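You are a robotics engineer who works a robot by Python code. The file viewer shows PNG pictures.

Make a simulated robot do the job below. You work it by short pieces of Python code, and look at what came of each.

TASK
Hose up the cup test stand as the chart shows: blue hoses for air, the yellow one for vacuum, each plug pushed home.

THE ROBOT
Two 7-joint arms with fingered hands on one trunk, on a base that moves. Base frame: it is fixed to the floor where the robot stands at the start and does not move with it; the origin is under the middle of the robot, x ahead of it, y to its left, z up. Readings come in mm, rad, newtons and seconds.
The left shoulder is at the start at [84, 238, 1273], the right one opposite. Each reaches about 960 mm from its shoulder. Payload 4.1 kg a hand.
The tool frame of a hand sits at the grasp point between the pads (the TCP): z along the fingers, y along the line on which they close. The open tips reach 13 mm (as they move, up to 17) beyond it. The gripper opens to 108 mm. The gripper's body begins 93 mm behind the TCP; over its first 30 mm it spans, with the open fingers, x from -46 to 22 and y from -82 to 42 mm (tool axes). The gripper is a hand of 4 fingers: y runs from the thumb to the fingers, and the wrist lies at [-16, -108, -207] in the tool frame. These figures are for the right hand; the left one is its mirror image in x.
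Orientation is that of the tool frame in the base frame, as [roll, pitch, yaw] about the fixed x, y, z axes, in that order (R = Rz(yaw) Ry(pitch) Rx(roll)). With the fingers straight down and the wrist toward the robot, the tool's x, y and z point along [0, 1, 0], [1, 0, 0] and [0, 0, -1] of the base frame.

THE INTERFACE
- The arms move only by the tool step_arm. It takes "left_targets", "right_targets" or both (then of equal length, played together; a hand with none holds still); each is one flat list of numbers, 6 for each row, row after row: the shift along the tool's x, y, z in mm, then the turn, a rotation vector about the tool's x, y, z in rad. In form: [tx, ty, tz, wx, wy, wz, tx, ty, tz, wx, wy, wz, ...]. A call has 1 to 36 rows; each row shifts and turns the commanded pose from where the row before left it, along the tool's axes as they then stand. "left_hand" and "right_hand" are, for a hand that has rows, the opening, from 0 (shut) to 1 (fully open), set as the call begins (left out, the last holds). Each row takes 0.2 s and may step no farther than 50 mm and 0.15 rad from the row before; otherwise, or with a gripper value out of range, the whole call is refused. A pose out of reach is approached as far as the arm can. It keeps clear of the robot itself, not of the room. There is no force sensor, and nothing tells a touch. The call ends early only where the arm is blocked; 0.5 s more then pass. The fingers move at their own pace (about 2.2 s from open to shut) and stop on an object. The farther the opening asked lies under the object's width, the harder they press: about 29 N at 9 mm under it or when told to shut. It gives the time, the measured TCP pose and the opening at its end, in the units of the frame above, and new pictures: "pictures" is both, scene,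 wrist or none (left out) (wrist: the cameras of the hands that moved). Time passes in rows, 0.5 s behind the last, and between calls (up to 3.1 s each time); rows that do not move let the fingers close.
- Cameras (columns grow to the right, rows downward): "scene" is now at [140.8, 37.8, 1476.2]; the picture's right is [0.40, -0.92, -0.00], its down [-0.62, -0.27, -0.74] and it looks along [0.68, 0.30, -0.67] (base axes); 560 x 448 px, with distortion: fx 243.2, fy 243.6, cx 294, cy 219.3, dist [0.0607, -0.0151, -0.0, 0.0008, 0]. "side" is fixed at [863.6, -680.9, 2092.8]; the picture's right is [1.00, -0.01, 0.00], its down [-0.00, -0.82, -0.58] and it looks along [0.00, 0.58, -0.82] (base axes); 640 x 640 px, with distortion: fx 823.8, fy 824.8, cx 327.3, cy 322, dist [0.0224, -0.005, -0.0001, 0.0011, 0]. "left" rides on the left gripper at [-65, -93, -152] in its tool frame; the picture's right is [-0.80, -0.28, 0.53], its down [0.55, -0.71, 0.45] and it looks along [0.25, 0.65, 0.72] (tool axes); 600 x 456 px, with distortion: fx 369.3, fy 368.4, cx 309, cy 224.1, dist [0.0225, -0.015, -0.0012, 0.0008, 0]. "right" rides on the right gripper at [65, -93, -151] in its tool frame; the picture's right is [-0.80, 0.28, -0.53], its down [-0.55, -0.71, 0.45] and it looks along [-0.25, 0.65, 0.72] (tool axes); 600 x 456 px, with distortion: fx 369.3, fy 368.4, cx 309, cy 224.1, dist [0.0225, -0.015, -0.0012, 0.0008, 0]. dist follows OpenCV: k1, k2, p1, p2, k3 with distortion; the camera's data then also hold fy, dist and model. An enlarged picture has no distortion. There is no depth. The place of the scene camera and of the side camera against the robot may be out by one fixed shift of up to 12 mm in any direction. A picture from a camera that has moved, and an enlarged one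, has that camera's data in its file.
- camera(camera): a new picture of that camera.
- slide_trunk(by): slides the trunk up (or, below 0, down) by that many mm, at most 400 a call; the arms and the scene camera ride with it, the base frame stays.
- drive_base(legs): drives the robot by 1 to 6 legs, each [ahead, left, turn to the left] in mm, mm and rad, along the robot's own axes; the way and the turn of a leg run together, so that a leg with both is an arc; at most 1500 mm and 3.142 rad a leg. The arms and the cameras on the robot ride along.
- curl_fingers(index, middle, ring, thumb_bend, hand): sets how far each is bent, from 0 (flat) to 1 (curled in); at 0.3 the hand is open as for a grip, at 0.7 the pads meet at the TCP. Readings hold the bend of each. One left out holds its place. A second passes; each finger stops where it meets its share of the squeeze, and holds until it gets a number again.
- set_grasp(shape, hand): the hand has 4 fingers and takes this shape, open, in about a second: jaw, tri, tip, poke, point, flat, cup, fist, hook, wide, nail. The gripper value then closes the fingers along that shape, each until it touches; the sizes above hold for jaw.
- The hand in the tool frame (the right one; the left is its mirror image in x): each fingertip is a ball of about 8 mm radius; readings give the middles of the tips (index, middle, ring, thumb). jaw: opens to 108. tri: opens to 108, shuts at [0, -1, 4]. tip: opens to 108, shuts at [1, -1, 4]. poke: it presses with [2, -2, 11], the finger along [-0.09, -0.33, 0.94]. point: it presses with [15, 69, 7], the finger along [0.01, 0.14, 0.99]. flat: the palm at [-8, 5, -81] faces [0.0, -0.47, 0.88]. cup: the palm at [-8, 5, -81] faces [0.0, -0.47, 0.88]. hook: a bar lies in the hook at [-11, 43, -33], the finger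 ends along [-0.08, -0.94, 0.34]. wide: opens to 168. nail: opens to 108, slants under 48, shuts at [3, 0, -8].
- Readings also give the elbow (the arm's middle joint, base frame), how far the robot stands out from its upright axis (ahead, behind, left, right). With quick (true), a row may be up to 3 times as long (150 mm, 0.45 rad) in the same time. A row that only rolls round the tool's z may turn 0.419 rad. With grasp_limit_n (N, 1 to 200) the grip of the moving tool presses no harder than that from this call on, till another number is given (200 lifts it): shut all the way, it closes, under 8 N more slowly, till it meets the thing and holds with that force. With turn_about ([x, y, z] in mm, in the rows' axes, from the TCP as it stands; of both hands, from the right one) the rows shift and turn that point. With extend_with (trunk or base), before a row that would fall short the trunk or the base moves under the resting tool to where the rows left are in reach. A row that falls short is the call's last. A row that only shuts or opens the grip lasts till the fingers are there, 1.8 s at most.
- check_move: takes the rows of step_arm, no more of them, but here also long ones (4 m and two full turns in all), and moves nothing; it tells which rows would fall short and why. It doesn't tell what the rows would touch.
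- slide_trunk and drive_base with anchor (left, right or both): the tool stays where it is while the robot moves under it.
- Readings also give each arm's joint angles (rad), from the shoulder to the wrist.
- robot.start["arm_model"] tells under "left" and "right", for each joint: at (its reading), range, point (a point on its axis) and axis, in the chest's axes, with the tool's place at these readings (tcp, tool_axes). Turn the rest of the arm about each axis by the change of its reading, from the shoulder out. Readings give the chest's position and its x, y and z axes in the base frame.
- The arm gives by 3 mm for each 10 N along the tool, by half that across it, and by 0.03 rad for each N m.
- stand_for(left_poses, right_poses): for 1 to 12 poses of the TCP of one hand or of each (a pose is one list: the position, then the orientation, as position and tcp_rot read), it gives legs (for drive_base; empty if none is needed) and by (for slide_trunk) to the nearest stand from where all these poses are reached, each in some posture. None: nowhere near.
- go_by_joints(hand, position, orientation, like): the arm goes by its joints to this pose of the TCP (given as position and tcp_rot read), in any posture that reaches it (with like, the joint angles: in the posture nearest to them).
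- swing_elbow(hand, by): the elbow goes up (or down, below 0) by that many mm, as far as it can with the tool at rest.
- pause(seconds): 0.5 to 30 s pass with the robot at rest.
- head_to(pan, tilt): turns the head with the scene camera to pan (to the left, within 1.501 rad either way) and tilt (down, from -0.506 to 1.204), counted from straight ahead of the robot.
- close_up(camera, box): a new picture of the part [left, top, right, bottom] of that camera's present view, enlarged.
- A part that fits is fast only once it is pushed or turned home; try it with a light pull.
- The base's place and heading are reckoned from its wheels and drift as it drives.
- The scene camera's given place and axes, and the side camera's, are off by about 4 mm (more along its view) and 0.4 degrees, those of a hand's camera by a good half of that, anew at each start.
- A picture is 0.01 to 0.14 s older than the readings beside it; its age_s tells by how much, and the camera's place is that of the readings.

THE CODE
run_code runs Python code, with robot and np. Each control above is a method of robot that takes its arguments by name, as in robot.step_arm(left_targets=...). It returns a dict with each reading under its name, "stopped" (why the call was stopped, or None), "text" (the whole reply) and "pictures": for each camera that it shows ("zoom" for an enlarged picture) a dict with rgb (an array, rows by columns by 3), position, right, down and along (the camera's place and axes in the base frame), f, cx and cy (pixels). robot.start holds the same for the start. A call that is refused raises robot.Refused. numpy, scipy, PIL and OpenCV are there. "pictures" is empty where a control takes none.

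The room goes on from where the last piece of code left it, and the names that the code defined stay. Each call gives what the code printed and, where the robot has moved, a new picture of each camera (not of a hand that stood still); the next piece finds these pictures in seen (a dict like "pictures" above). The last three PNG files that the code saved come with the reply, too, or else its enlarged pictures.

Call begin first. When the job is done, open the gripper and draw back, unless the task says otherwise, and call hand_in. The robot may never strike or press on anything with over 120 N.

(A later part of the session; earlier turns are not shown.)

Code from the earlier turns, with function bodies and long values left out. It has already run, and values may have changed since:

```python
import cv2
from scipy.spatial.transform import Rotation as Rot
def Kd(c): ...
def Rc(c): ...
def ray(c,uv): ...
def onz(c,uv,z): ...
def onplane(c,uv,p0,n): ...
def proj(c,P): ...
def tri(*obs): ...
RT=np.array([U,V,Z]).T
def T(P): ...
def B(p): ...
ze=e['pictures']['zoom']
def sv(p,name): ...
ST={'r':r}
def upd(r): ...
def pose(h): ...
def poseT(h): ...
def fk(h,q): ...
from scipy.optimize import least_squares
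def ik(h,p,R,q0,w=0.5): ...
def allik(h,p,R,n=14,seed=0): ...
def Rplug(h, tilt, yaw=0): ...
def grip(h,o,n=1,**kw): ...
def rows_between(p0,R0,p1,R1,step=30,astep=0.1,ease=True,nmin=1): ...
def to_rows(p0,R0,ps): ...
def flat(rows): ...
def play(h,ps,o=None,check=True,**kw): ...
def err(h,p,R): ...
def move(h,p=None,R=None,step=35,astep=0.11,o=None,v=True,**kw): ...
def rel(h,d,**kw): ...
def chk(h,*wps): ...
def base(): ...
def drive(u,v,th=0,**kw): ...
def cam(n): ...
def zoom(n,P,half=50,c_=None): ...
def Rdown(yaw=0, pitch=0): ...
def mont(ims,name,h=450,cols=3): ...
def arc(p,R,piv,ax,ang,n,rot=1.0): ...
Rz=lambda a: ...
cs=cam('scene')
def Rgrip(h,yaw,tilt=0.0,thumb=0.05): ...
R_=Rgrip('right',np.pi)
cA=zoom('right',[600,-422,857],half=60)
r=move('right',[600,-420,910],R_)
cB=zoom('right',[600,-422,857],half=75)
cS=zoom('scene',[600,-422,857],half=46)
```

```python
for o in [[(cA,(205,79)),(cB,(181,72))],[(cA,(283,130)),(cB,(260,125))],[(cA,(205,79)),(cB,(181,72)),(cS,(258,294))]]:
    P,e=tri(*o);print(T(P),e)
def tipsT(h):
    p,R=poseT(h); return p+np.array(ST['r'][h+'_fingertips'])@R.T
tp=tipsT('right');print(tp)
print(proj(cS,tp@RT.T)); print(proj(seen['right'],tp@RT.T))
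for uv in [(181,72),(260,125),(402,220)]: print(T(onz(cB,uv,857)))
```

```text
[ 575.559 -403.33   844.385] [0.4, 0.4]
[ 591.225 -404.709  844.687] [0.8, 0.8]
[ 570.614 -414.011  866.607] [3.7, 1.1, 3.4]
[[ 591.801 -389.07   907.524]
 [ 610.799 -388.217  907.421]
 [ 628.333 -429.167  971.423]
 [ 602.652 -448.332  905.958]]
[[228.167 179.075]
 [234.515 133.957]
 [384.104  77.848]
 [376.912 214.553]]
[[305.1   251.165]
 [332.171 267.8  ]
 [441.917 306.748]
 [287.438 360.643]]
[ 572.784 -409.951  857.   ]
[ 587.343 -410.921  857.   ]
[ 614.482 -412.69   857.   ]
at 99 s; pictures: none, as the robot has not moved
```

```python
def blob(c,P,col='blue',rad=None):
    im=c['rgb'].astype(np.float32); hsv=cv2.cvtColor(c['rgb'].astype(np.uint8),cv2.COLOR_RGB2HSV)
    H,S=hsv[...,0],hsv[...,1]
    m=((H>95)&(H<118)&(S>110)) if col=='blue' else ((H>18)&(H<36)&(S>130))
    return m.astype(np.uint8)
def body_centroid(c,P,col='blue'):
    m=blob(c,P,col); d=np.linalg.norm(B(P)-c['position']); k=int(c['f']/d*2.0)|1
    m=cv2.morphologyEx(m,cv2.MORPH_OPEN,np.ones((3,3),np.uint8))
    n,lab,st,ce=cv2.connectedComponentsWithStats(m); uv=proj(c,B(P))[0]
    dt=cv2.distanceTransform(m,cv2.DIST_L2,5); best=None
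    for i in range(1,n):
        if dt[lab==i].max()<c['f']/d*6: continue
        dd=np.linalg.norm(ce[i]-uv)
        if best is None or dd<best[0]: best=(dd,i)
    pts=cv2.findNonZero((lab==best[1]).astype(np.uint8)); hull=cv2.convexHull(pts); M=cv2.moments(hull)
    return np.array([M['m10']/M['m00'],M['m01']/M['m00']]),hull
P0=[603,-408,852]; views=[cA]
for p_,yw in [([640,-360,935],np.pi),([610,-470,935],np.pi),([680,-420,940],np.pi-0.7)]:
    r=move('right',p_,Rgrip('right',yw),v=False); views.append(zoom('right',P0,half=70))
obs=[(c_,body_centroid(c_,P0)[0]) for c_ in views]
P,e=tri(*obs); print(T(P),e,[o[1] for o in obs])
mont(views[1:],'a.png',h=380)
```

```text
[ 604.609 -408.055  849.456] [0.4, 0.5, 0.7, 0.5] [array([349.98 , 171.679]), array([305.199, 241.059]), array([306.301, 243.163]), array([308.229, 230.351])]
at 105 s; pictures: scene, right, side, a.png
```

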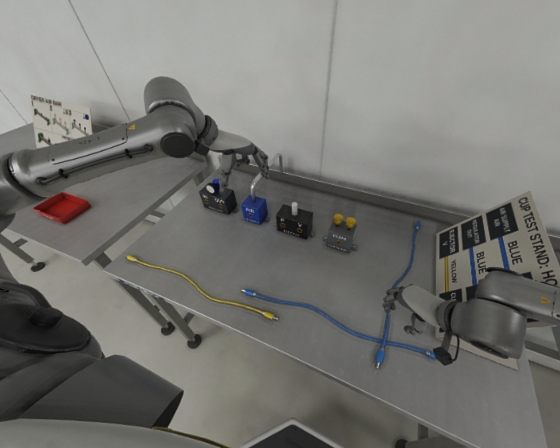

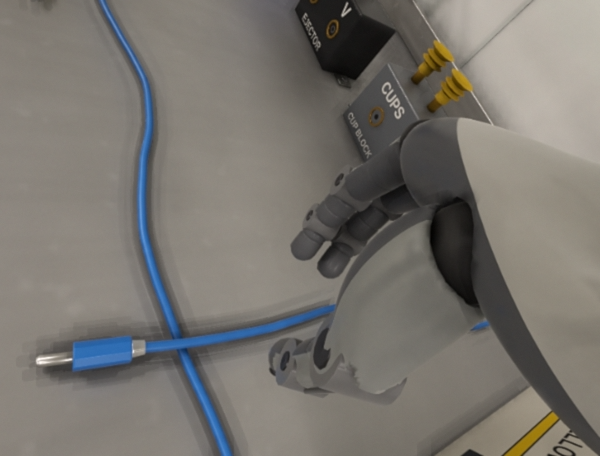

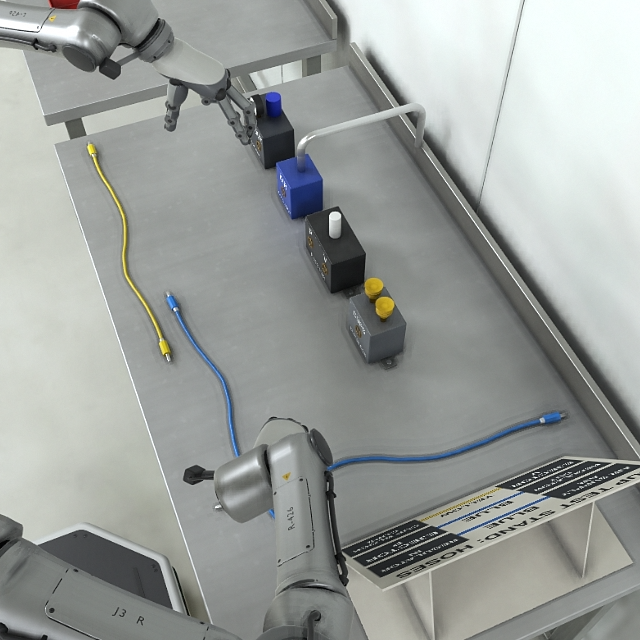

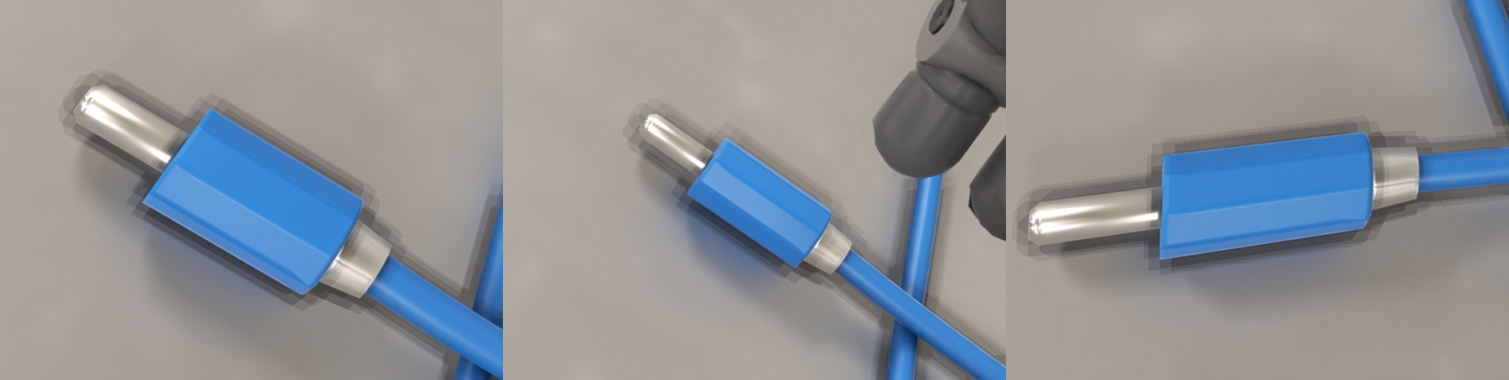

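```python
def prism(cen,yaw,pit,roll,L,Rr,n=8):
    R=Rot.from_euler('xyz',[roll,-pit,yaw]).as_matrix()
    a=(np.arange(n)+.5)*2*np.pi/n; rr=Rr/np.cos(np.pi/n)
    pts=np.array([[s*L/2,rr*np.cos(t),rr*np.sin(t)] for s in(-1,1) for t in a])
    return cen+pts@R.T
DIRS=np.array([[np.cos(t),np.sin(t)] for t in np.arange(48)*2*np.pi/48])
def fitplug(views,P0,yaw0,col='blue',shape=None,zfix=None):
    hulls=[body_centroid(c_,P0,col)[1][:,0].astype(float) for c_ in views]
    def res(x):
        L,Rr=(x[6],x[7]) if shape is None else shape; out=[]
        for c_,h_ in zip(views,hulls):
            uv=proj(c_,prism(x[:3],x[3],x[4],x[5],L,Rr)@RT.T); s=np.linalg.norm(B(x[:3])-c_['position'])/c_['f']
            d=((uv@DIRS.T).max(0)-(h_@DIRS.T).max(0)-0.5)*s
            off=np.linalg.lstsq(DIRS,d,rcond=None)[0]
            out+=list(d-DIRS@off)+list(off*1.0)
        if zfix is not None: out+=[(x[2]-zfix)*5,x[4]*100]
        return np.array(out+[x[5]*.05])
    s=least_squares(res,np.r_[P0,yaw0,0,0.01,28,8],x_scale=[1,1,1,.05,.05,.1,1,1])
    return s.x,np.sqrt(np.mean(s.fun**2))
x,e=fitplug(views,[604.6,-408,849.5],np.pi); print(x,e)
a_=np.array([np.cos(x[3])*np.cos(x[4]),np.sin(x[3])*np.cos(x[4]),np.sin(x[4])])
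c3=views[3]; k=c3['rgb'].shape[0]/380
def alongline(c,uv,p0,a):
    o,v=ray(c,uv); o=T(o);v=T(v); s=np.linalg.lstsq(np.array([a,-v]).T,o-p0,rcond=None)[0]; return s[0],np.linalg.norm(p0+a*s[0]-o-v*s[1])
for n,uv in [('tip',(1028,222)),('ferr',(1418,174)),('pin top',(1100,194)),('pin bot',(1104,240)),('hose top',(1460,152)),('hose bot',(1460,189)),('fer t',(1376,147)),('fer b',(1376,208))]:
    print(n,alongline(c3,((uv[0]-1006)*k,uv[1]*k),x[:3],a_))
```

```text
[ 604.437 -408.087  849.991    3.047   -0.051    0.078   27.639    6.761] 0.15557830829882172
tip (np.float64(30.054853755898232), np.float64(0.5599910673879606))
ferr (np.float64(-21.706868697205916), np.float64(0.08945402673636958))
pin top (np.float64(21.65380079752314), np.float64(3.1438098214138925))
pin bot (np.float64(20.905001369187445), np.float64(3.372996971160749))
hose top (np.float64(-28.276145446310494), np.float64(2.5272998414945316))
hose bot (np.float64(-28.1511192050604), np.float64(3.381440474256062))
fer t (np.float64(-15.403270045078235), np.float64(4.997330883398451))
fer b (np.float64(-15.362713747523474), np.float64(4.446461696431863))
at 105 s; pictures: none, as the robot has not moved
```

```python
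PL=x.copy()
Pc=[911,-205,882]; pv=[]
for p_,R_ in [([830,-260,960],Rdown(0.6,0.3)),([880,-290,965],Rdown(1.3,0.2)),([800,-215,940],Rdown(-0.1,0.5))]:
    r=move('right',p_,R_,v=True); pv.append(zoom('right',Pc,half=60))
mont(pv,'a.png',h=420)
```

```text
right at [ 830.2 -261.7  957.6] err [-0.2  1.7  2.4] [ 0.004 -0.004  0.001] q [ 1.    0.54 -1.25  1.57 -2.77  0.74 -2.15] elb [ 603. -672. 1229.] gap 42.7
right at [ 881.2 -288.8  967.4] err [-1.2 -1.2 -2.4] [-0.002  0.001  0.007] q [ 1.66  0.28 -2.4   0.98 -2.34 -0.52 -1.96] elb [ 665. -523. 1412.] gap 42.7
right at [ 840.5 -252.3  953.4] err [-40.5  37.3 -13.4] [ 0.087 -0.13  -0.689] q [ 0.72  0.4  -0.88  1.54 -2.86  0.77 -2.57] elb [ 542. -651. 1137.] gap 42.7
at 111 s; pictures: scene, right, side, a.png
```

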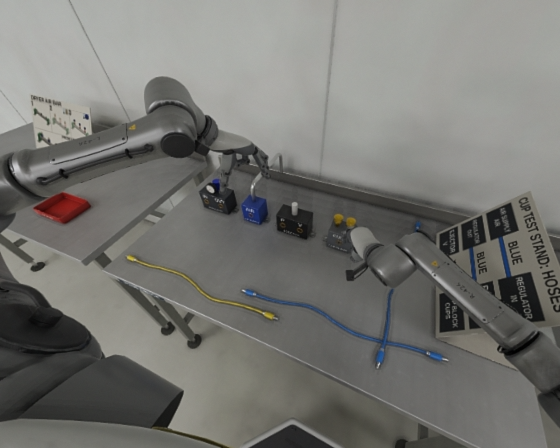

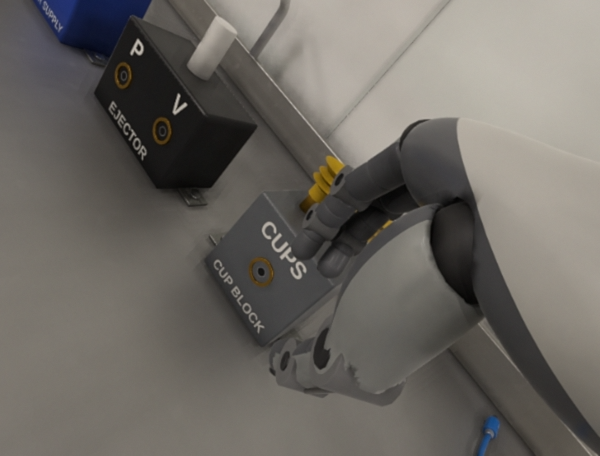

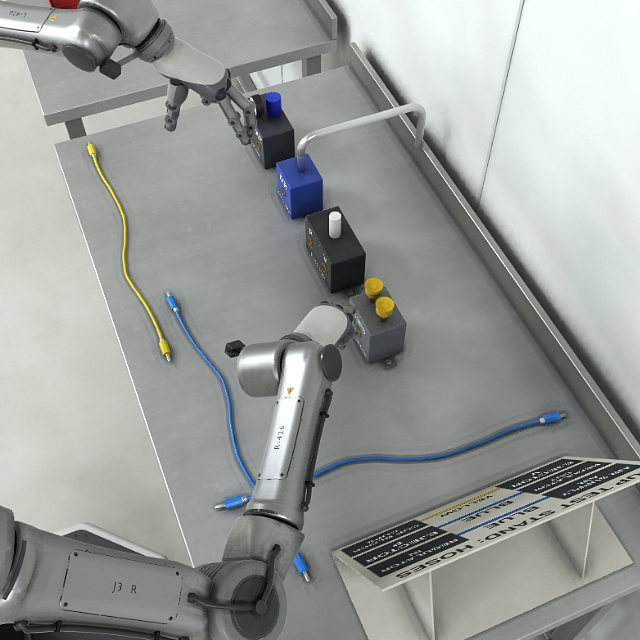

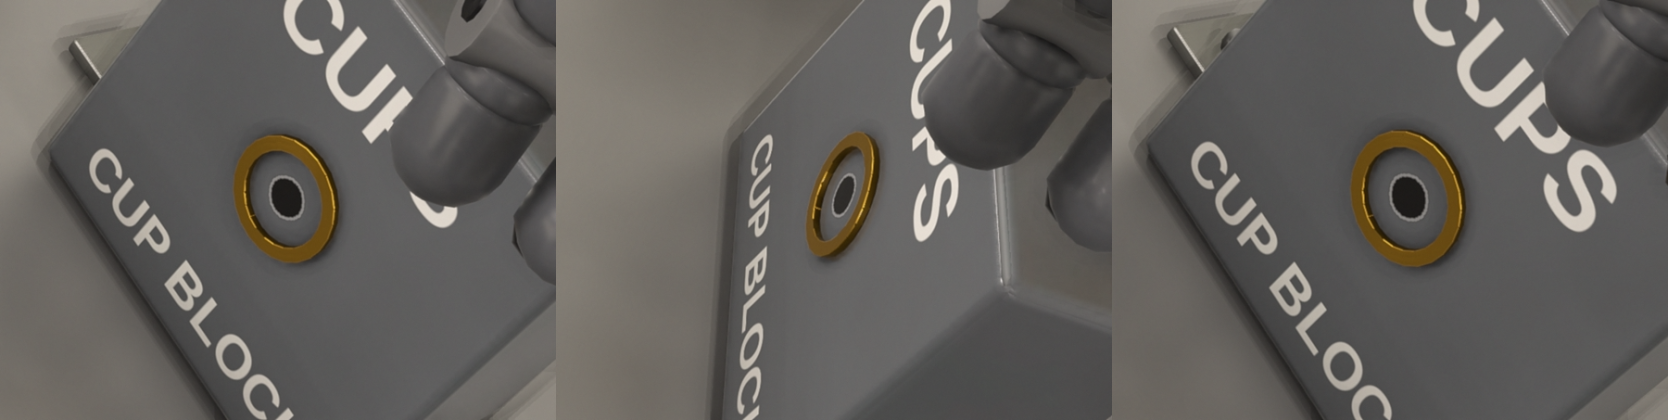

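```python
def ring(c,P,rad=14):
    hsv=cv2.cvtColor(c['rgb'].astype(np.uint8),cv2.COLOR_RGB2HSV); H,S=hsv[...,0],hsv[...,1]
    m=((H>8)&(H<30)&(S>120)).astype(np.uint8)
    m=cv2.morphologyEx(m,cv2.MORPH_CLOSE,np.ones((3,3),np.uint8))
    n,lab,st,ce=cv2.connectedComponentsWithStats(m); uv=proj(c,B(P))[0]; s=c['f']/np.linalg.norm(B(P)-c['position'])
    ids=[i for i in range(1,n) if st[i,4]>15*s*s]
    i=min(ids,key=lambda i:np.linalg.norm(ce[i]-uv))
    hull=cv2.convexHull(cv2.findNonZero((lab==i).astype(np.uint8))); M=cv2.moments(hull)
    return np.array([M['m10']/M['m00'],M['m01']/M['m00']]),hull
P,e=tri(*[(c_,ring(c_,Pc)[0]) for c_ in pv]); print('CUPS',T(P),e)
CUPS=T(P)
def ikT(h,p,R,b,zc,q0):
    Rb=Rz(b[2]); o=np.array([b[0],b[1],zc])+Rb@np.array([8,2,0])
    q,e=ik(h,Rb.T@(np.array(p,float)-o),Rb.T@R,np.array(q0,float),w=2.0)
    pts=fk(h,q)[2]@Rb.T+o
    return q,e,pts
qn=[1.0,1.0,-0.9,1.5,-2.1,1.4,-1.5]
for zc in [1268,1350,1430]:
  for b in [(220,450,0),(260,500,-0.3),(300,620,-0.6),(300,400,0),(300,600,0)]:
    q,e,pts=ikT('right',[888,362,882],Rgrip('right',0,0.12),b,zc,qn)
    print(zc,b,q.round(2),round(e,1),pts[3].round(0))
print()
for zc in [1200,1268,1350]:
  for b in [(190,-320,0),(190,-250,0.3),(190,-150,0),(100,-320,0.3)]:
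    q,e,pts=ikT('right',[610,-408,855],Rgrip('right',3.05,0.12),b,zc,[0.8,1.2,-0.9,1.9,-2.1,1.0,-2.6])
    print(zc,b,q.round(2),round(e,1),pts[3].round(0))
```

```text
CUPS [ 908.848 -205.022  887.596] [0.6, 0.1, 0.5]
1268 (220, 450, 0) [ 1.21  0.31 -1.18  1.05 -2.42  1.96 -0.67] 0.0 [ 677.  204. 1157.]
1268 (260, 500, -0.3) [ 1.26  0.06 -1.18  0.97 -2.53  1.92 -0.8 ] 0.0 [ 641.  227. 1152.]
1268 (300, 620, -0.6) [ 1.28 -0.02 -1.21  0.99 -2.58  1.81 -0.97] 0.0 [ 594.  275. 1155.]
1268 (300, 400, 0) [ 1.31  0.28 -1.43  1.23 -2.11  1.96 -0.35] 0.0 [ 765.  175. 1183.]
1268 (300, 600, 0) [ 1.09  0.74 -1.26  1.59 -2.29  1.96 -0.52] 0.0 [ 716.  189. 1172.]
1350 (220, 450, 0) [ 1.1   0.21 -1.15  0.87 -2.56  1.82 -0.71] 0.0 [ 657.  230. 1193.]
1350 (260, 500, -0.3) [ 1.16 -0.04 -1.2   0.77 -2.63  1.76 -0.82] 0.0 [ 626.  258. 1196.]
1350 (300, 620, -0.6) [ 1.18 -0.11 -1.24  0.79 -2.69  1.65 -0.98] 0.0 [ 585.  308. 1197.]
1350 (300, 400, 0) [ 1.08  0.19 -1.25  1.1  -2.45  1.96 -0.47] 0.0 [ 731.  184. 1181.]
1350 (300, 600, 0) [ 0.89  0.64 -1.12  1.48 -2.55  1.93 -0.63] 0.0 [ 687.  203. 1175.]
1430 (220, 450, 0) [ 1.05  0.06 -1.15  0.54 -2.64  1.6  -0.75] 0.1 [ 637.  280. 1245.]
1430 (260, 500, -0.3) [ 1.11 -0.23 -1.13  0.33 -2.77  1.48 -0.88] 0.2 [ 607.  327. 1256.]
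1430 (300, 620, -0.6) [ 1.11 -0.3  -1.19  0.37 -2.81  1.38 -1.03] 0.2 [ 580.  378. 1256.]
1430 (300, 400, 0) [ 0.97  0.08 -1.2   0.88 -2.64  1.82 -0.55] 0.0 [ 701.  213. 1217.]
1430 (300, 600, 0) [ 0.82  0.54 -1.16  1.28 -2.64  1.77 -0.64] 0.0 [ 675.  229. 1218.]

1200 (190, -320, 0) [ 1.87  0.78 -2.33  2.05 -2.51 -0.15 -2.14] 0.1 [ 624. -675. 1354.]
1200 (190, -250, 0.3) [ 1.79  1.38 -2.52  2.26 -2.81 -0.1  -2.13] 14.4 [ 627. -679. 1341.]
1200 (190, -150, 0) [ 1.83  1.11 -2.52  2.01 -2.81 -0.38 -2.16] 24.3 [ 558. -619. 1350.]
1200 (100, -320, 0.3) [ 1.87  1.1  -2.5   1.99 -2.65 -0.25 -2.04] 0.1 [ 589. -653. 1360.]
1268 (190, -320, 0) [ 1.68  0.74 -2.28  1.94 -2.51 -0.12 -2.25] 0.1 [ 641. -681. 1351.]
1268 (190, -250, 0.3) [ 1.55  1.31 -2.4   2.11 -2.63 -0.14 -2.39] 0.1 [ 650. -672. 1356.]
1268 (190, -150, 0) [ 1.69  1.04 -2.49  1.91 -2.81 -0.38 -2.22] 0.1 [ 582. -610. 1374.]
1268 (100, -320, 0.3) [ 1.63  1.07 -2.37  1.89 -2.65 -0.22 -2.14] 0.1 [ 608. -657. 1361.]
1350 (190, -320, 0) [ 1.47  0.67 -2.23  1.77 -2.55 -0.11 -2.32] 0.1 [ 647. -679. 1352.]
1350 (190, -250, 0.3) [ 1.23  1.23 -2.18  1.94 -2.66 -0.13 -2.46] 0.1 [ 658. -673. 1355.]
1350 (190, -150, 0) [ 1.45  0.96 -2.37  1.74 -2.81 -0.37 -2.29] 0.1 [ 595. -609. 1376.]
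1350 (100, -320, 0.3) [ 1.38  1.   -2.24  1.73 -2.68 -0.21 -2.2 ] 0.1 [ 616. -655. 1363.]
at 111 s; pictures: none, as the robot has not moved
```

```python
def safe(h,*wps,step=35,astep=0.1,o=None,v=True,**kw):
    p0,R0=poseT(h); ps=[]; a,b=p0,R0
    wps=[(np.array(p,float),R) for p,R in wps]
    for p,R in wps:
        ps+=rows_between(a,b,p,R,step,astep); a,b=p,R
    cps=ps if len(ps)<=36 else wps
    c_=robot.check_move(**{h+'_targets':flat(to_rows(p0,R0,cps))})
    if not c_['text'].startswith('every row is in reach'):
        print('NOT MOVED:',c_['text']); return None
    r=play(h,ps,o=o,**kw); e,an=err(h,*wps[-1])
    if v or np.linalg.norm(e)>6: print(h,'at',poseT(h)[0].round(1),'err',e.round(1),an.round(3),'q',np.round(r[h+'_joint angles'],2),'elb',T(r[h+'_elbow']).round(0),'gap',r[h+'_finger_gap'])
    return r
def grasp_pose(h,cen,yaw,back=6.0,tilt=0.12,z=None):
    a=np.array([np.cos(yaw),np.sin(yaw),0]); R=Rgrip(h,yaw,tilt)
    p=np.array(cen,float)-a*back; p[2]=z
    return p,R
ZT=842.3
gp,gR=grasp_pose('right',PL[:3],PL[3],back=5.5,z=ZT+14)
print(gp)
r=safe('right',([720,-380,980],Rdown(0.8,0.1)),(gp+[0,0,60],gR),o=0.32)
if r: 
    r=safe('right',(gp+[0,0,18],gR),step=12)
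    print(tipsT('right'))
    sv(zoom('right',PL[:3],half=90),'a.png')
```

```text
[ 609.913 -408.605  856.3  ]
right at [ 610.  -407.7  915.5] err [-0.1 -0.9  0.8] [-0.001 -0.002 -0.002] q [ 1.58  0.63 -2.38  1.76 -2.13 -0.24 -2.66] elb [ 655. -660. 1423.] gap 35.3
right at [ 609.5 -407.5  874.8] err [ 0.4 -1.1 -0.5] [-0.001  0.003  0.007] q [ 1.47  0.62 -2.31  1.69 -2.23 -0.2  -2.62] elb [ 646. -668. 1375.] gap 35.3
[[ 601.756 -381.806  873.569]
 [ 621.966 -383.255  871.119]
 [ 641.995 -420.236  931.157]
 [ 608.214 -432.469  869.927]]
at 117 s; pictures: scene, right, side, a.png
```

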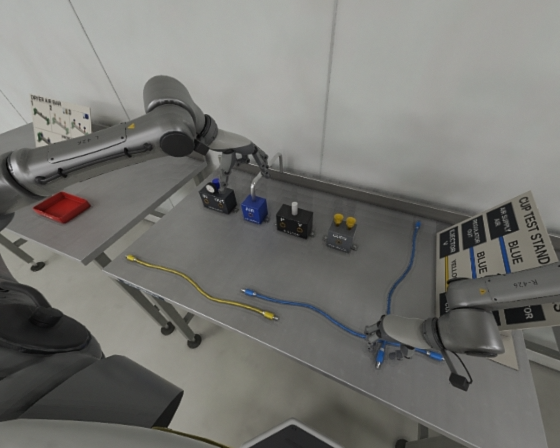

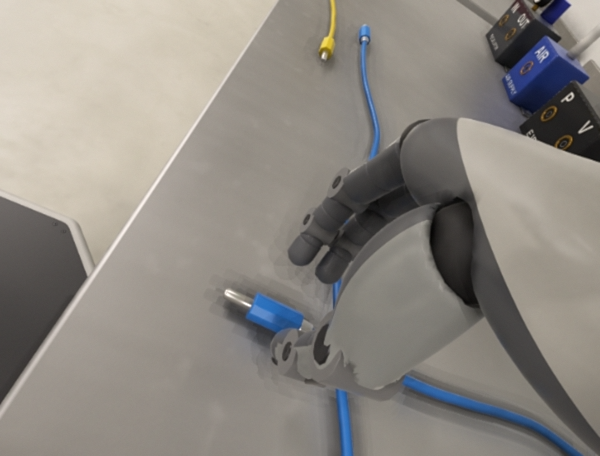

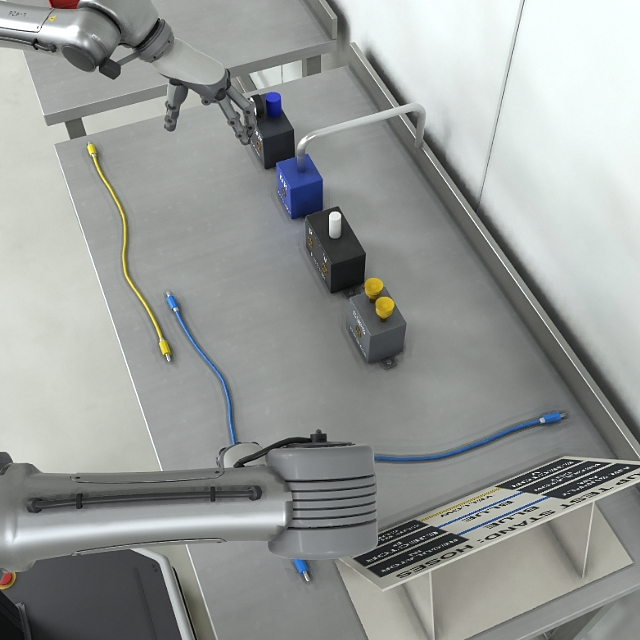

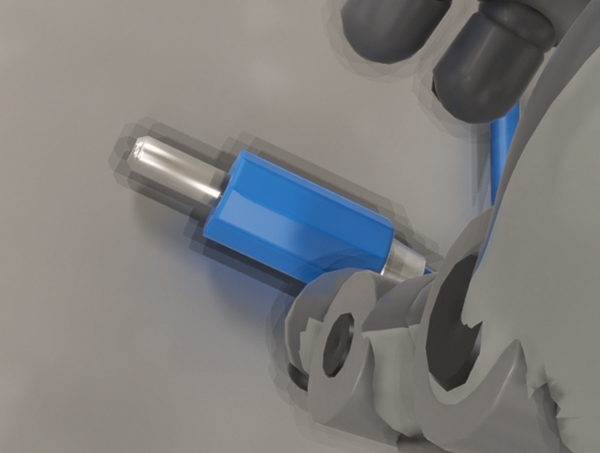

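```python
def nudge(h,d,n=None,w=(0,0,0),**kw):
    # relative move of the COMMANDED pose, table axes
    p,R=poseT(h); d=np.array(d,float); w=np.array(w,float)
    n=n or max(1,int(np.ceil(max(np.linalg.norm(d)/6,np.linalg.norm(w)/0.05))))
    ps=[(p+d*k/n,Rot.from_rotvec(w*k/n).as_matrix()@R) for k in range(1,n+1)]
    r=play(h,ps,**kw); return poseT(h)[0]
print(nudge('right',[0,-1,-14])); print(tipsT('right')[:,2])
print(nudge('right',[0,0,-5],n=2)); print(tipsT('right')[:,2])
z1=zoom('right',PL[:3],half=90)
r=grip('right',0.0); r=upd(robot.pause(seconds=0.5))
print(r['right_finger_gap'],r['right_fingertips'],poseT('right')[0]); print(tipsT('right'))
z2=zoom('right',PL[:3],half=90)
z3=zoom('scene',PL[:3]+[0,-15,0],half=46)
mont([z1,z2,z3],'a.png')
```

```text
[ 611.524 -408.111  857.5  ]
[856.269 853.819 913.857 852.627]
[ 610.254 -408.553  854.6  ]
[853.369 850.919 910.957 849.727]
6.0 [[10.7, 10.0, 4.0], [-16.4, 8.0, 3.0], [-27.8, -6.6, -69.7], [0.8, -11.4, 2.0]] [ 610.2   -408.422  857.1  ]
[[ 600.256 -397.164  854.894]
 [ 626.929 -401.938  852.62 ]
 [ 644.681 -422.169  922.648]
 [ 607.967 -419.534  854.626]]
at 121 s; pictures: scene, right, side, a.png
```

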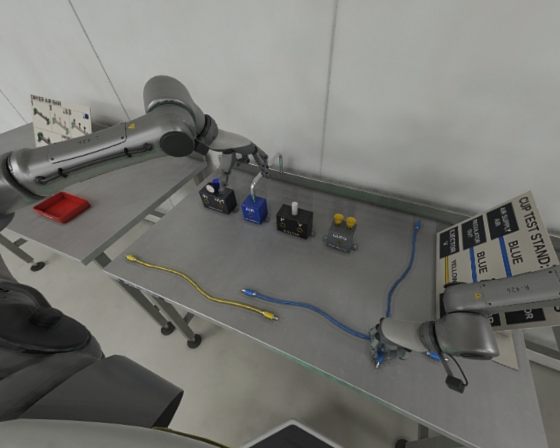

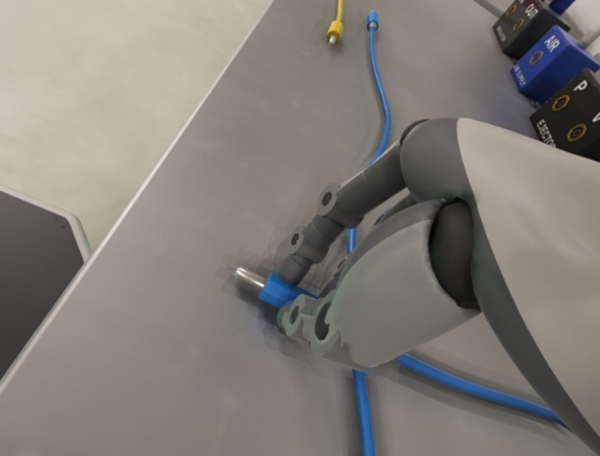

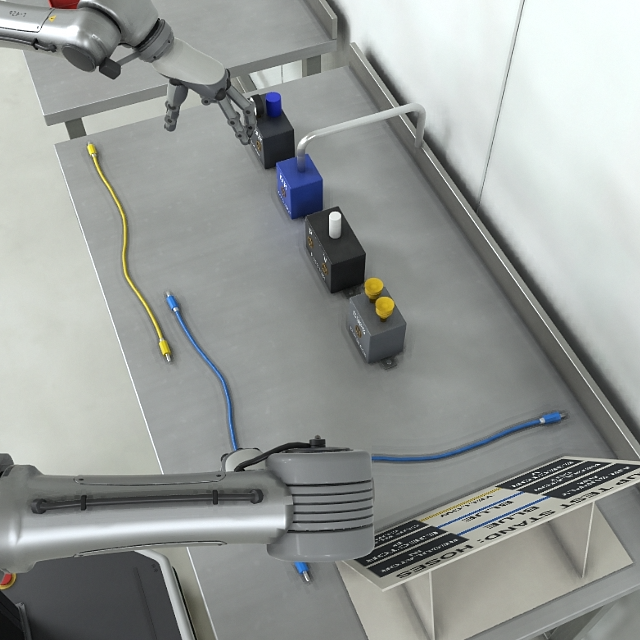

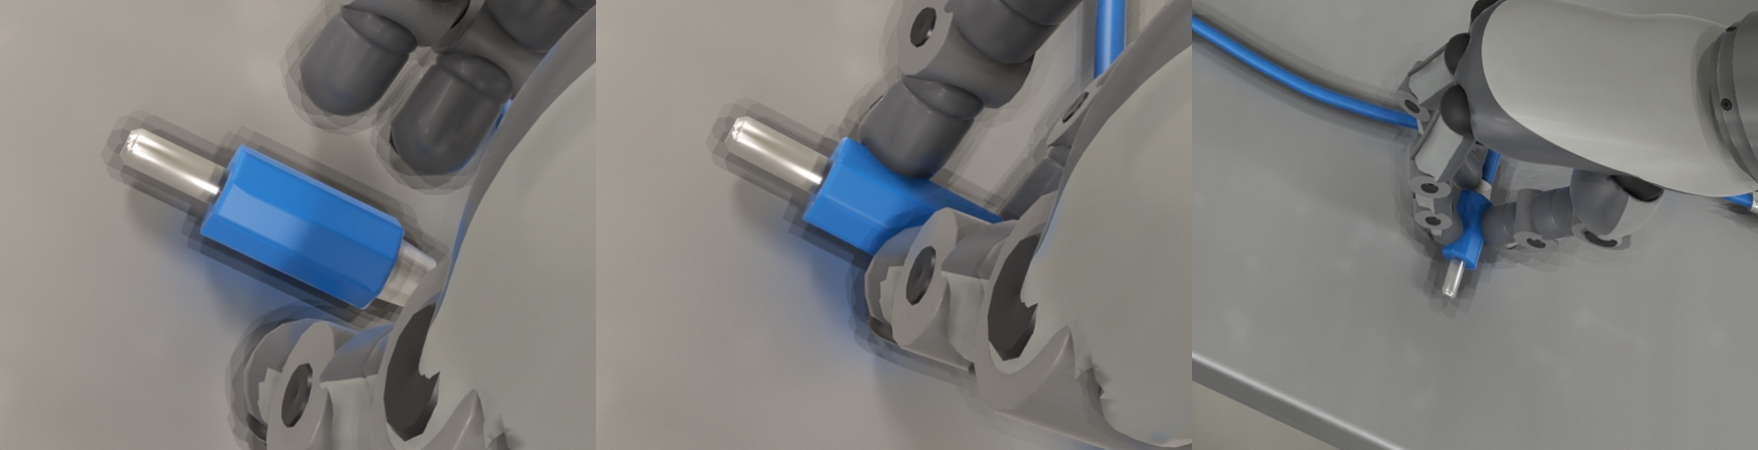

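```python
def zoomtool(h,off=(20,0,5),half=70,n=None):
    p,R=poseT(h); o=np.array(off,float)
    if h=='left': o=o*[-1,1,1]
    return zoom(n or h,p+R@o,half=half)
z0=zoomtool('right')
print(nudge('right',[0,0,30]))
z1=zoomtool('right')
r=safe('right',(poseT('right')[0]+[20,0,110],poseT('right')[1]),step=20)
z2=zoomtool('right'); print(r['right_fingertips'])
mont([z0,z1,z2],'a.png')
```

```text
[ 609.87  -408.174  884.3  ]
right at [ 630.3 -407.5  997.9] err [-0.5 -0.7 -3.6] [0. 0. 0.] q [ 1.8   0.69 -2.4   1.88 -2.26 -0.25 -2.42] elb [ 637. -657. 1508.] gap 0.1
[[9.4, 8.4, 6.5], [-10.7, -12.0, -5.5], [-26.7, -4.3, -70.9], [3.6, 4.4, -0.8]]
at 125 s; pictures: scene, right, side, a.png
```

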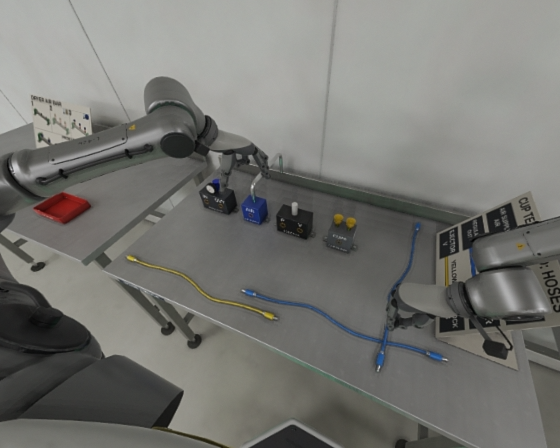

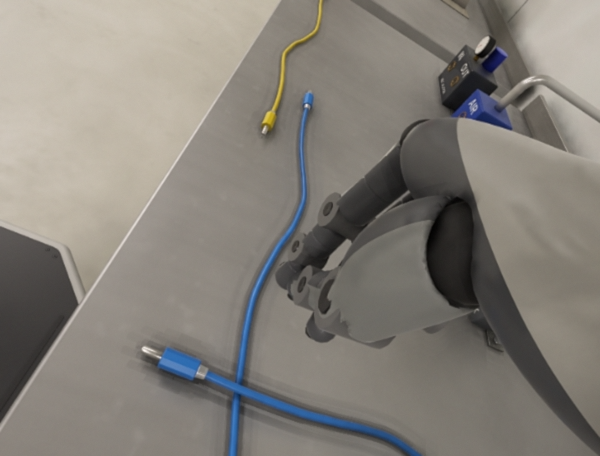

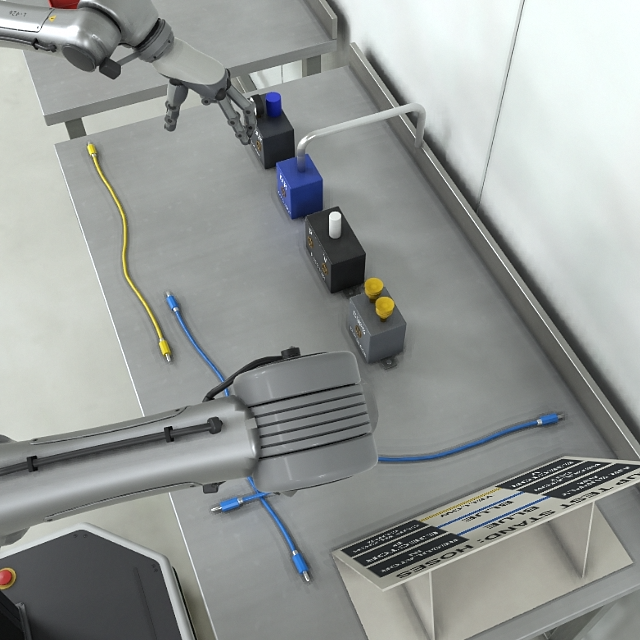

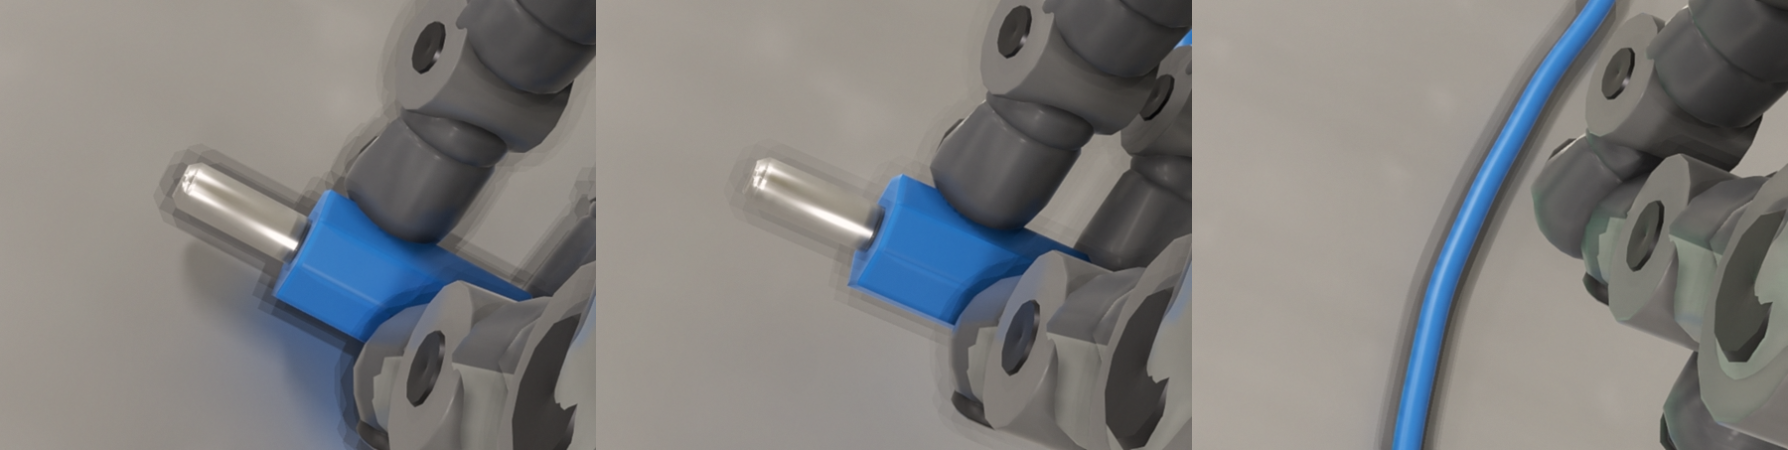

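```python
r=upd(robot.set_grasp(shape='nail',hand='right'))
r=grip('right',0.25); print(r['right_finger_gap'],r['right_fingertips'])
P0=[600,-408,850]; views=[]
for p_,yw in [([650,-370,935],np.pi-0.2),([625,-455,925],np.pi-0.2)]:
    r=safe('right',(p_,Rgrip('right',yw)),v=False); views.append(zoom('right',P0,half=80))
mont(views,'a.png')
x,e=fitplug(views,P0,3.05,shape=(27.8,6.85)); print(x,e)
```

```text
24.3 [[2.2, 16.6, -9.3], [-9.7, -3.8, -52.8], [-26.9, -7.0, -60.6], [1.5, -19.2, -10.1]]
[ 598.43  -408.59   848.723    3.075   -0.043    0.114   28.       8.   ] 0.1754507381472779
at 132 s; pictures: scene, right, side, a.png
```

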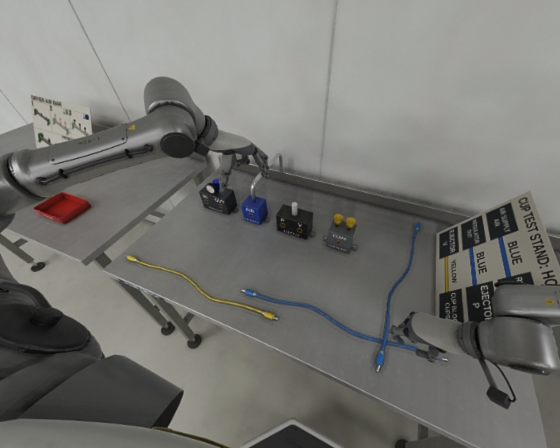

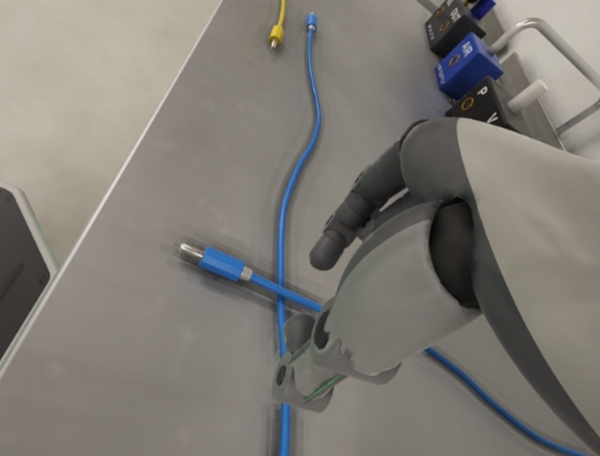

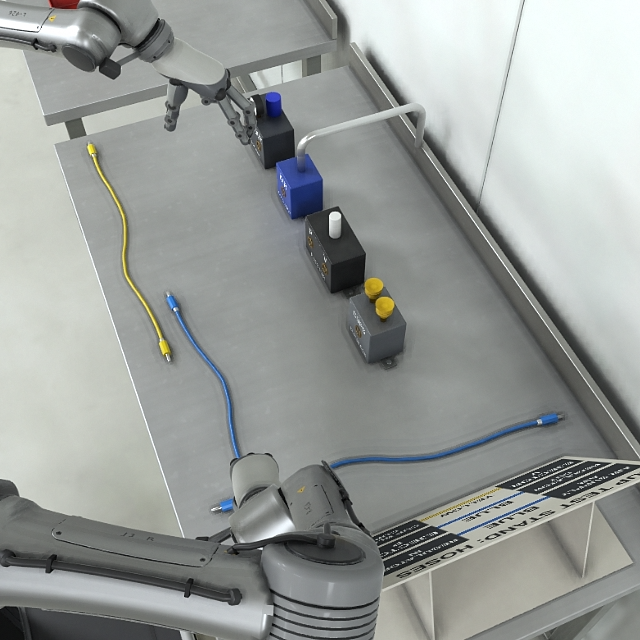

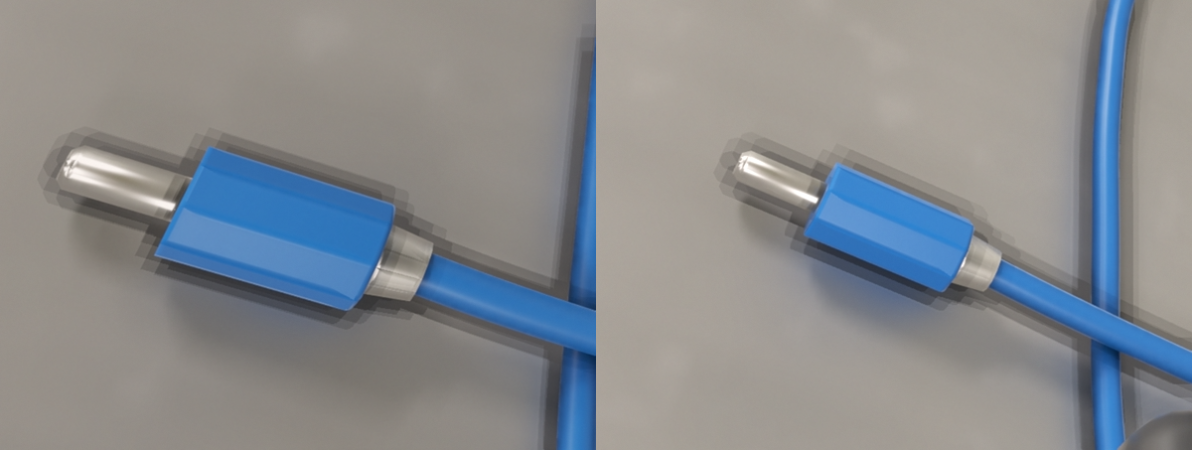

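```python
PL=x.copy()
def nail_pose(h,cen,yaw,back=3.5,tilt=0.06,z=None):
    a=np.array([np.cos(yaw),np.sin(yaw),0]); R=Rgrip(h,yaw,tilt,thumb=0.0)
    mid=np.array([1.8 if h=='right' else -1.8,-1.0,-9.0])
    p=np.array(cen,float)-a*back-R@mid; p[2]=z
    return p,R
gp,gR=nail_pose('right',PL[:3],PL[3],z=850); print(gp)
r=safe('right',(gp+[0,0,40],gR),o=0.3)
r=safe('right',(gp+[0,0,12],gR),step=10)
e,_=err('right',gp,gR)
print(nudge('right',e),r['right_fingertips'])
ims=[]
for k in range(6):
    p=nudge('right',[0,0,-2]); print(848-2*k,p,np.array(ST['r']['right_fingertips'])[[0,3]].ravel())
    if k in(1,3,5): ims.append(zoomtool('right',off=(5,0,-5),half=70))
mont(ims,'a.png')
```

```text
[ 603.243 -407.909  850.   ]
right at [ 606.3 -404.5  889.5] err [-3.1 -3.4  0.5] [-0.001 -0.001  0.003] q [ 1.48  0.65 -2.24  1.78 -2.33 -0.04 -2.58] elb [ 644. -676. 1390.] gap 31.4
right at [ 601.  -408.9  862.8] err [ 2.2  1.  -0.8] [ 0.002 -0.001  0.005] q [ 1.41  0.64 -2.22  1.73 -2.35 -0.04 -2.6 ] elb [ 641. -679. 1361.] gap 31.4
[ 604.66  -406.635  849.   ] [[1.5, 24.6, -7.8], [-9.7, -4.2, -51.1], [-26.7, -7.3, -59.1], [-0.1, -23.9, -8.7]]
848 [ 603.37  -408.154  845.8  ] [  1.5  24.6  -7.8  -0.1 -23.9  -8.7]
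846 [ 603.588 -407.377  844.3  ] [  1.5  24.6  -7.8  -0.1 -23.9  -8.7]
844 [ 605.097 -407.144  842.4  ] [  1.5  24.6  -7.8  -0.1 -23.9  -8.7]
842 [ 603.662 -408.493  841.4  ] [  1.5  24.6  -7.8  -0.1 -23.9  -8.7]
840 [ 605.757 -407.638  840.2  ] [  0.6  22.8  -8.4  -0.1 -23.9  -8.7]
838 [ 605.888 -407.585  840.1  ] [  0.6  22.8  -8.4  -0.1 -23.9  -8.7]
at 139 s; pictures: scene, right, side, a.png
```

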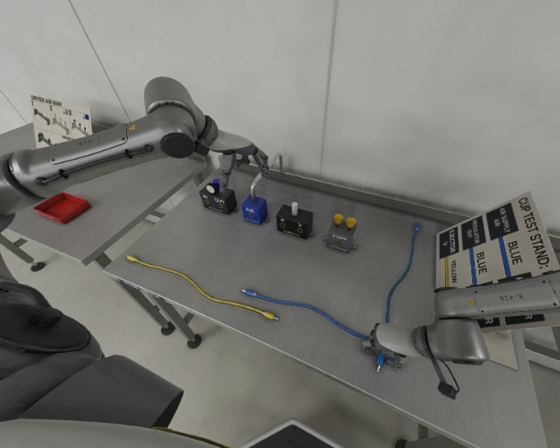

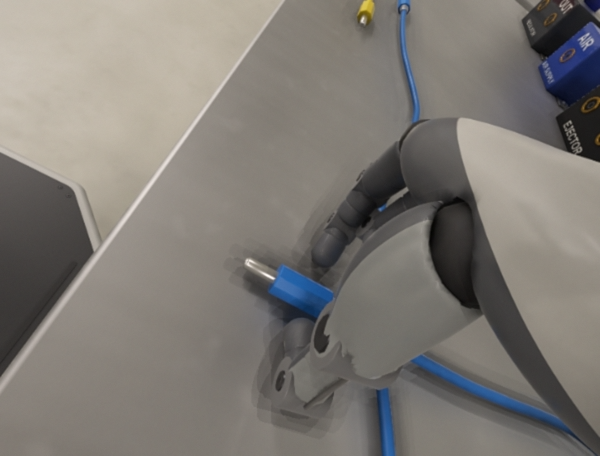

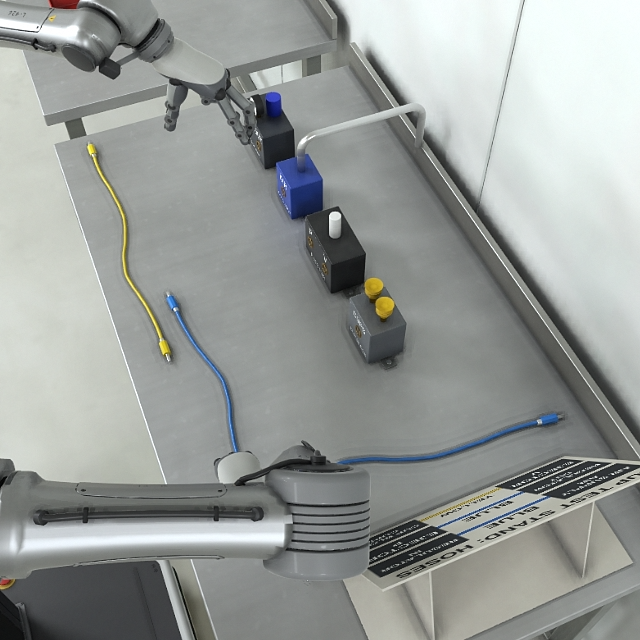

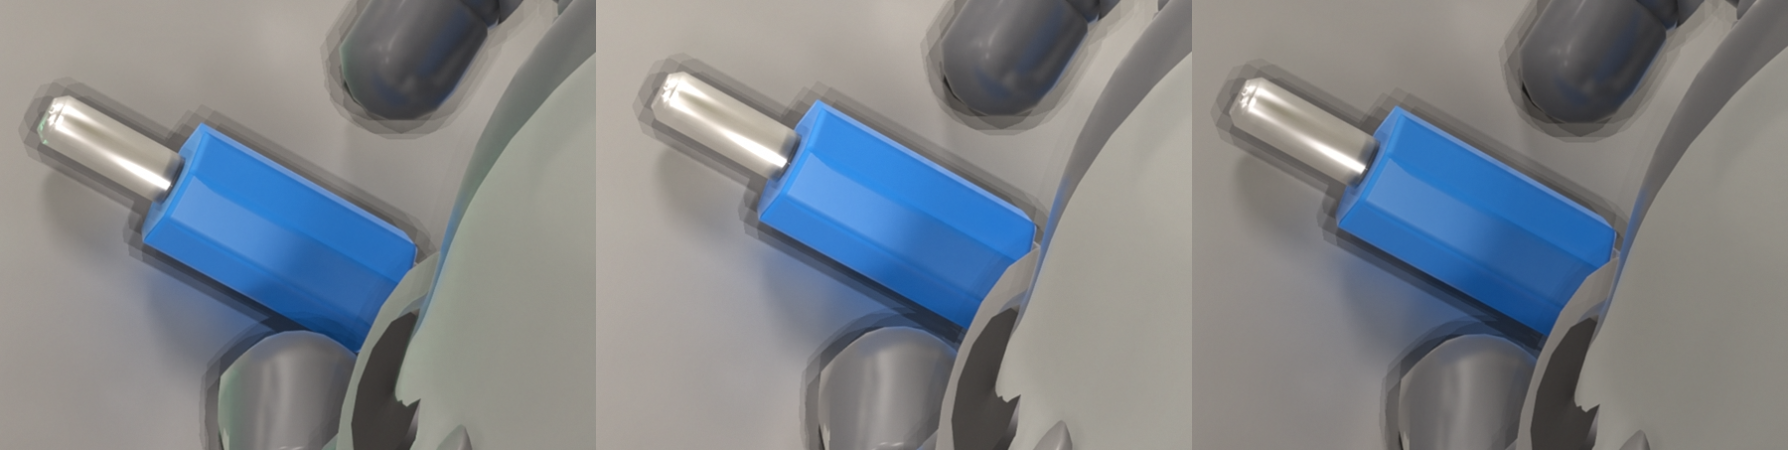

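```python
print(nudge('right',[0,0,1.5]))
r=grip('right',0.0,grasp_limit_n=8); r=upd(robot.pause(seconds=0.7))
print(r['right_finger_gap'],r['right_fingertips'],poseT('right')[0])
z0=zoomtool('right',off=(10,0,-8))
print(nudge('right',[0,0,30],n=4)); print(ST['r']['right_finger_gap'],ST['r']['right_fingertips'])
z1=zoomtool('right',off=(10,0,-8))
z2=zoom('scene',poseT('right')[0]+[0,-15,0],half=46)
mont([z0,z1,z2],'a.png')
```

```text
[ 605.679 -407.823  840.1  ]
13.0 [[2.8, 14.0, -9.6], [-9.9, -4.0, -52.8], [-27.6, -6.6, -60.7], [2.1, -12.7, -8.9]] [ 603.191 -408.838  838.4  ]
[ 604.117 -407.925  870.1  ]
12.1 [[2.6, 14.0, -7.9], [-10.1, -2.8, -62.8], [-27.2, -4.1, -70.8], [2.0, -11.0, -8.9]]
at 143 s; pictures: scene, right, side, a.png
```

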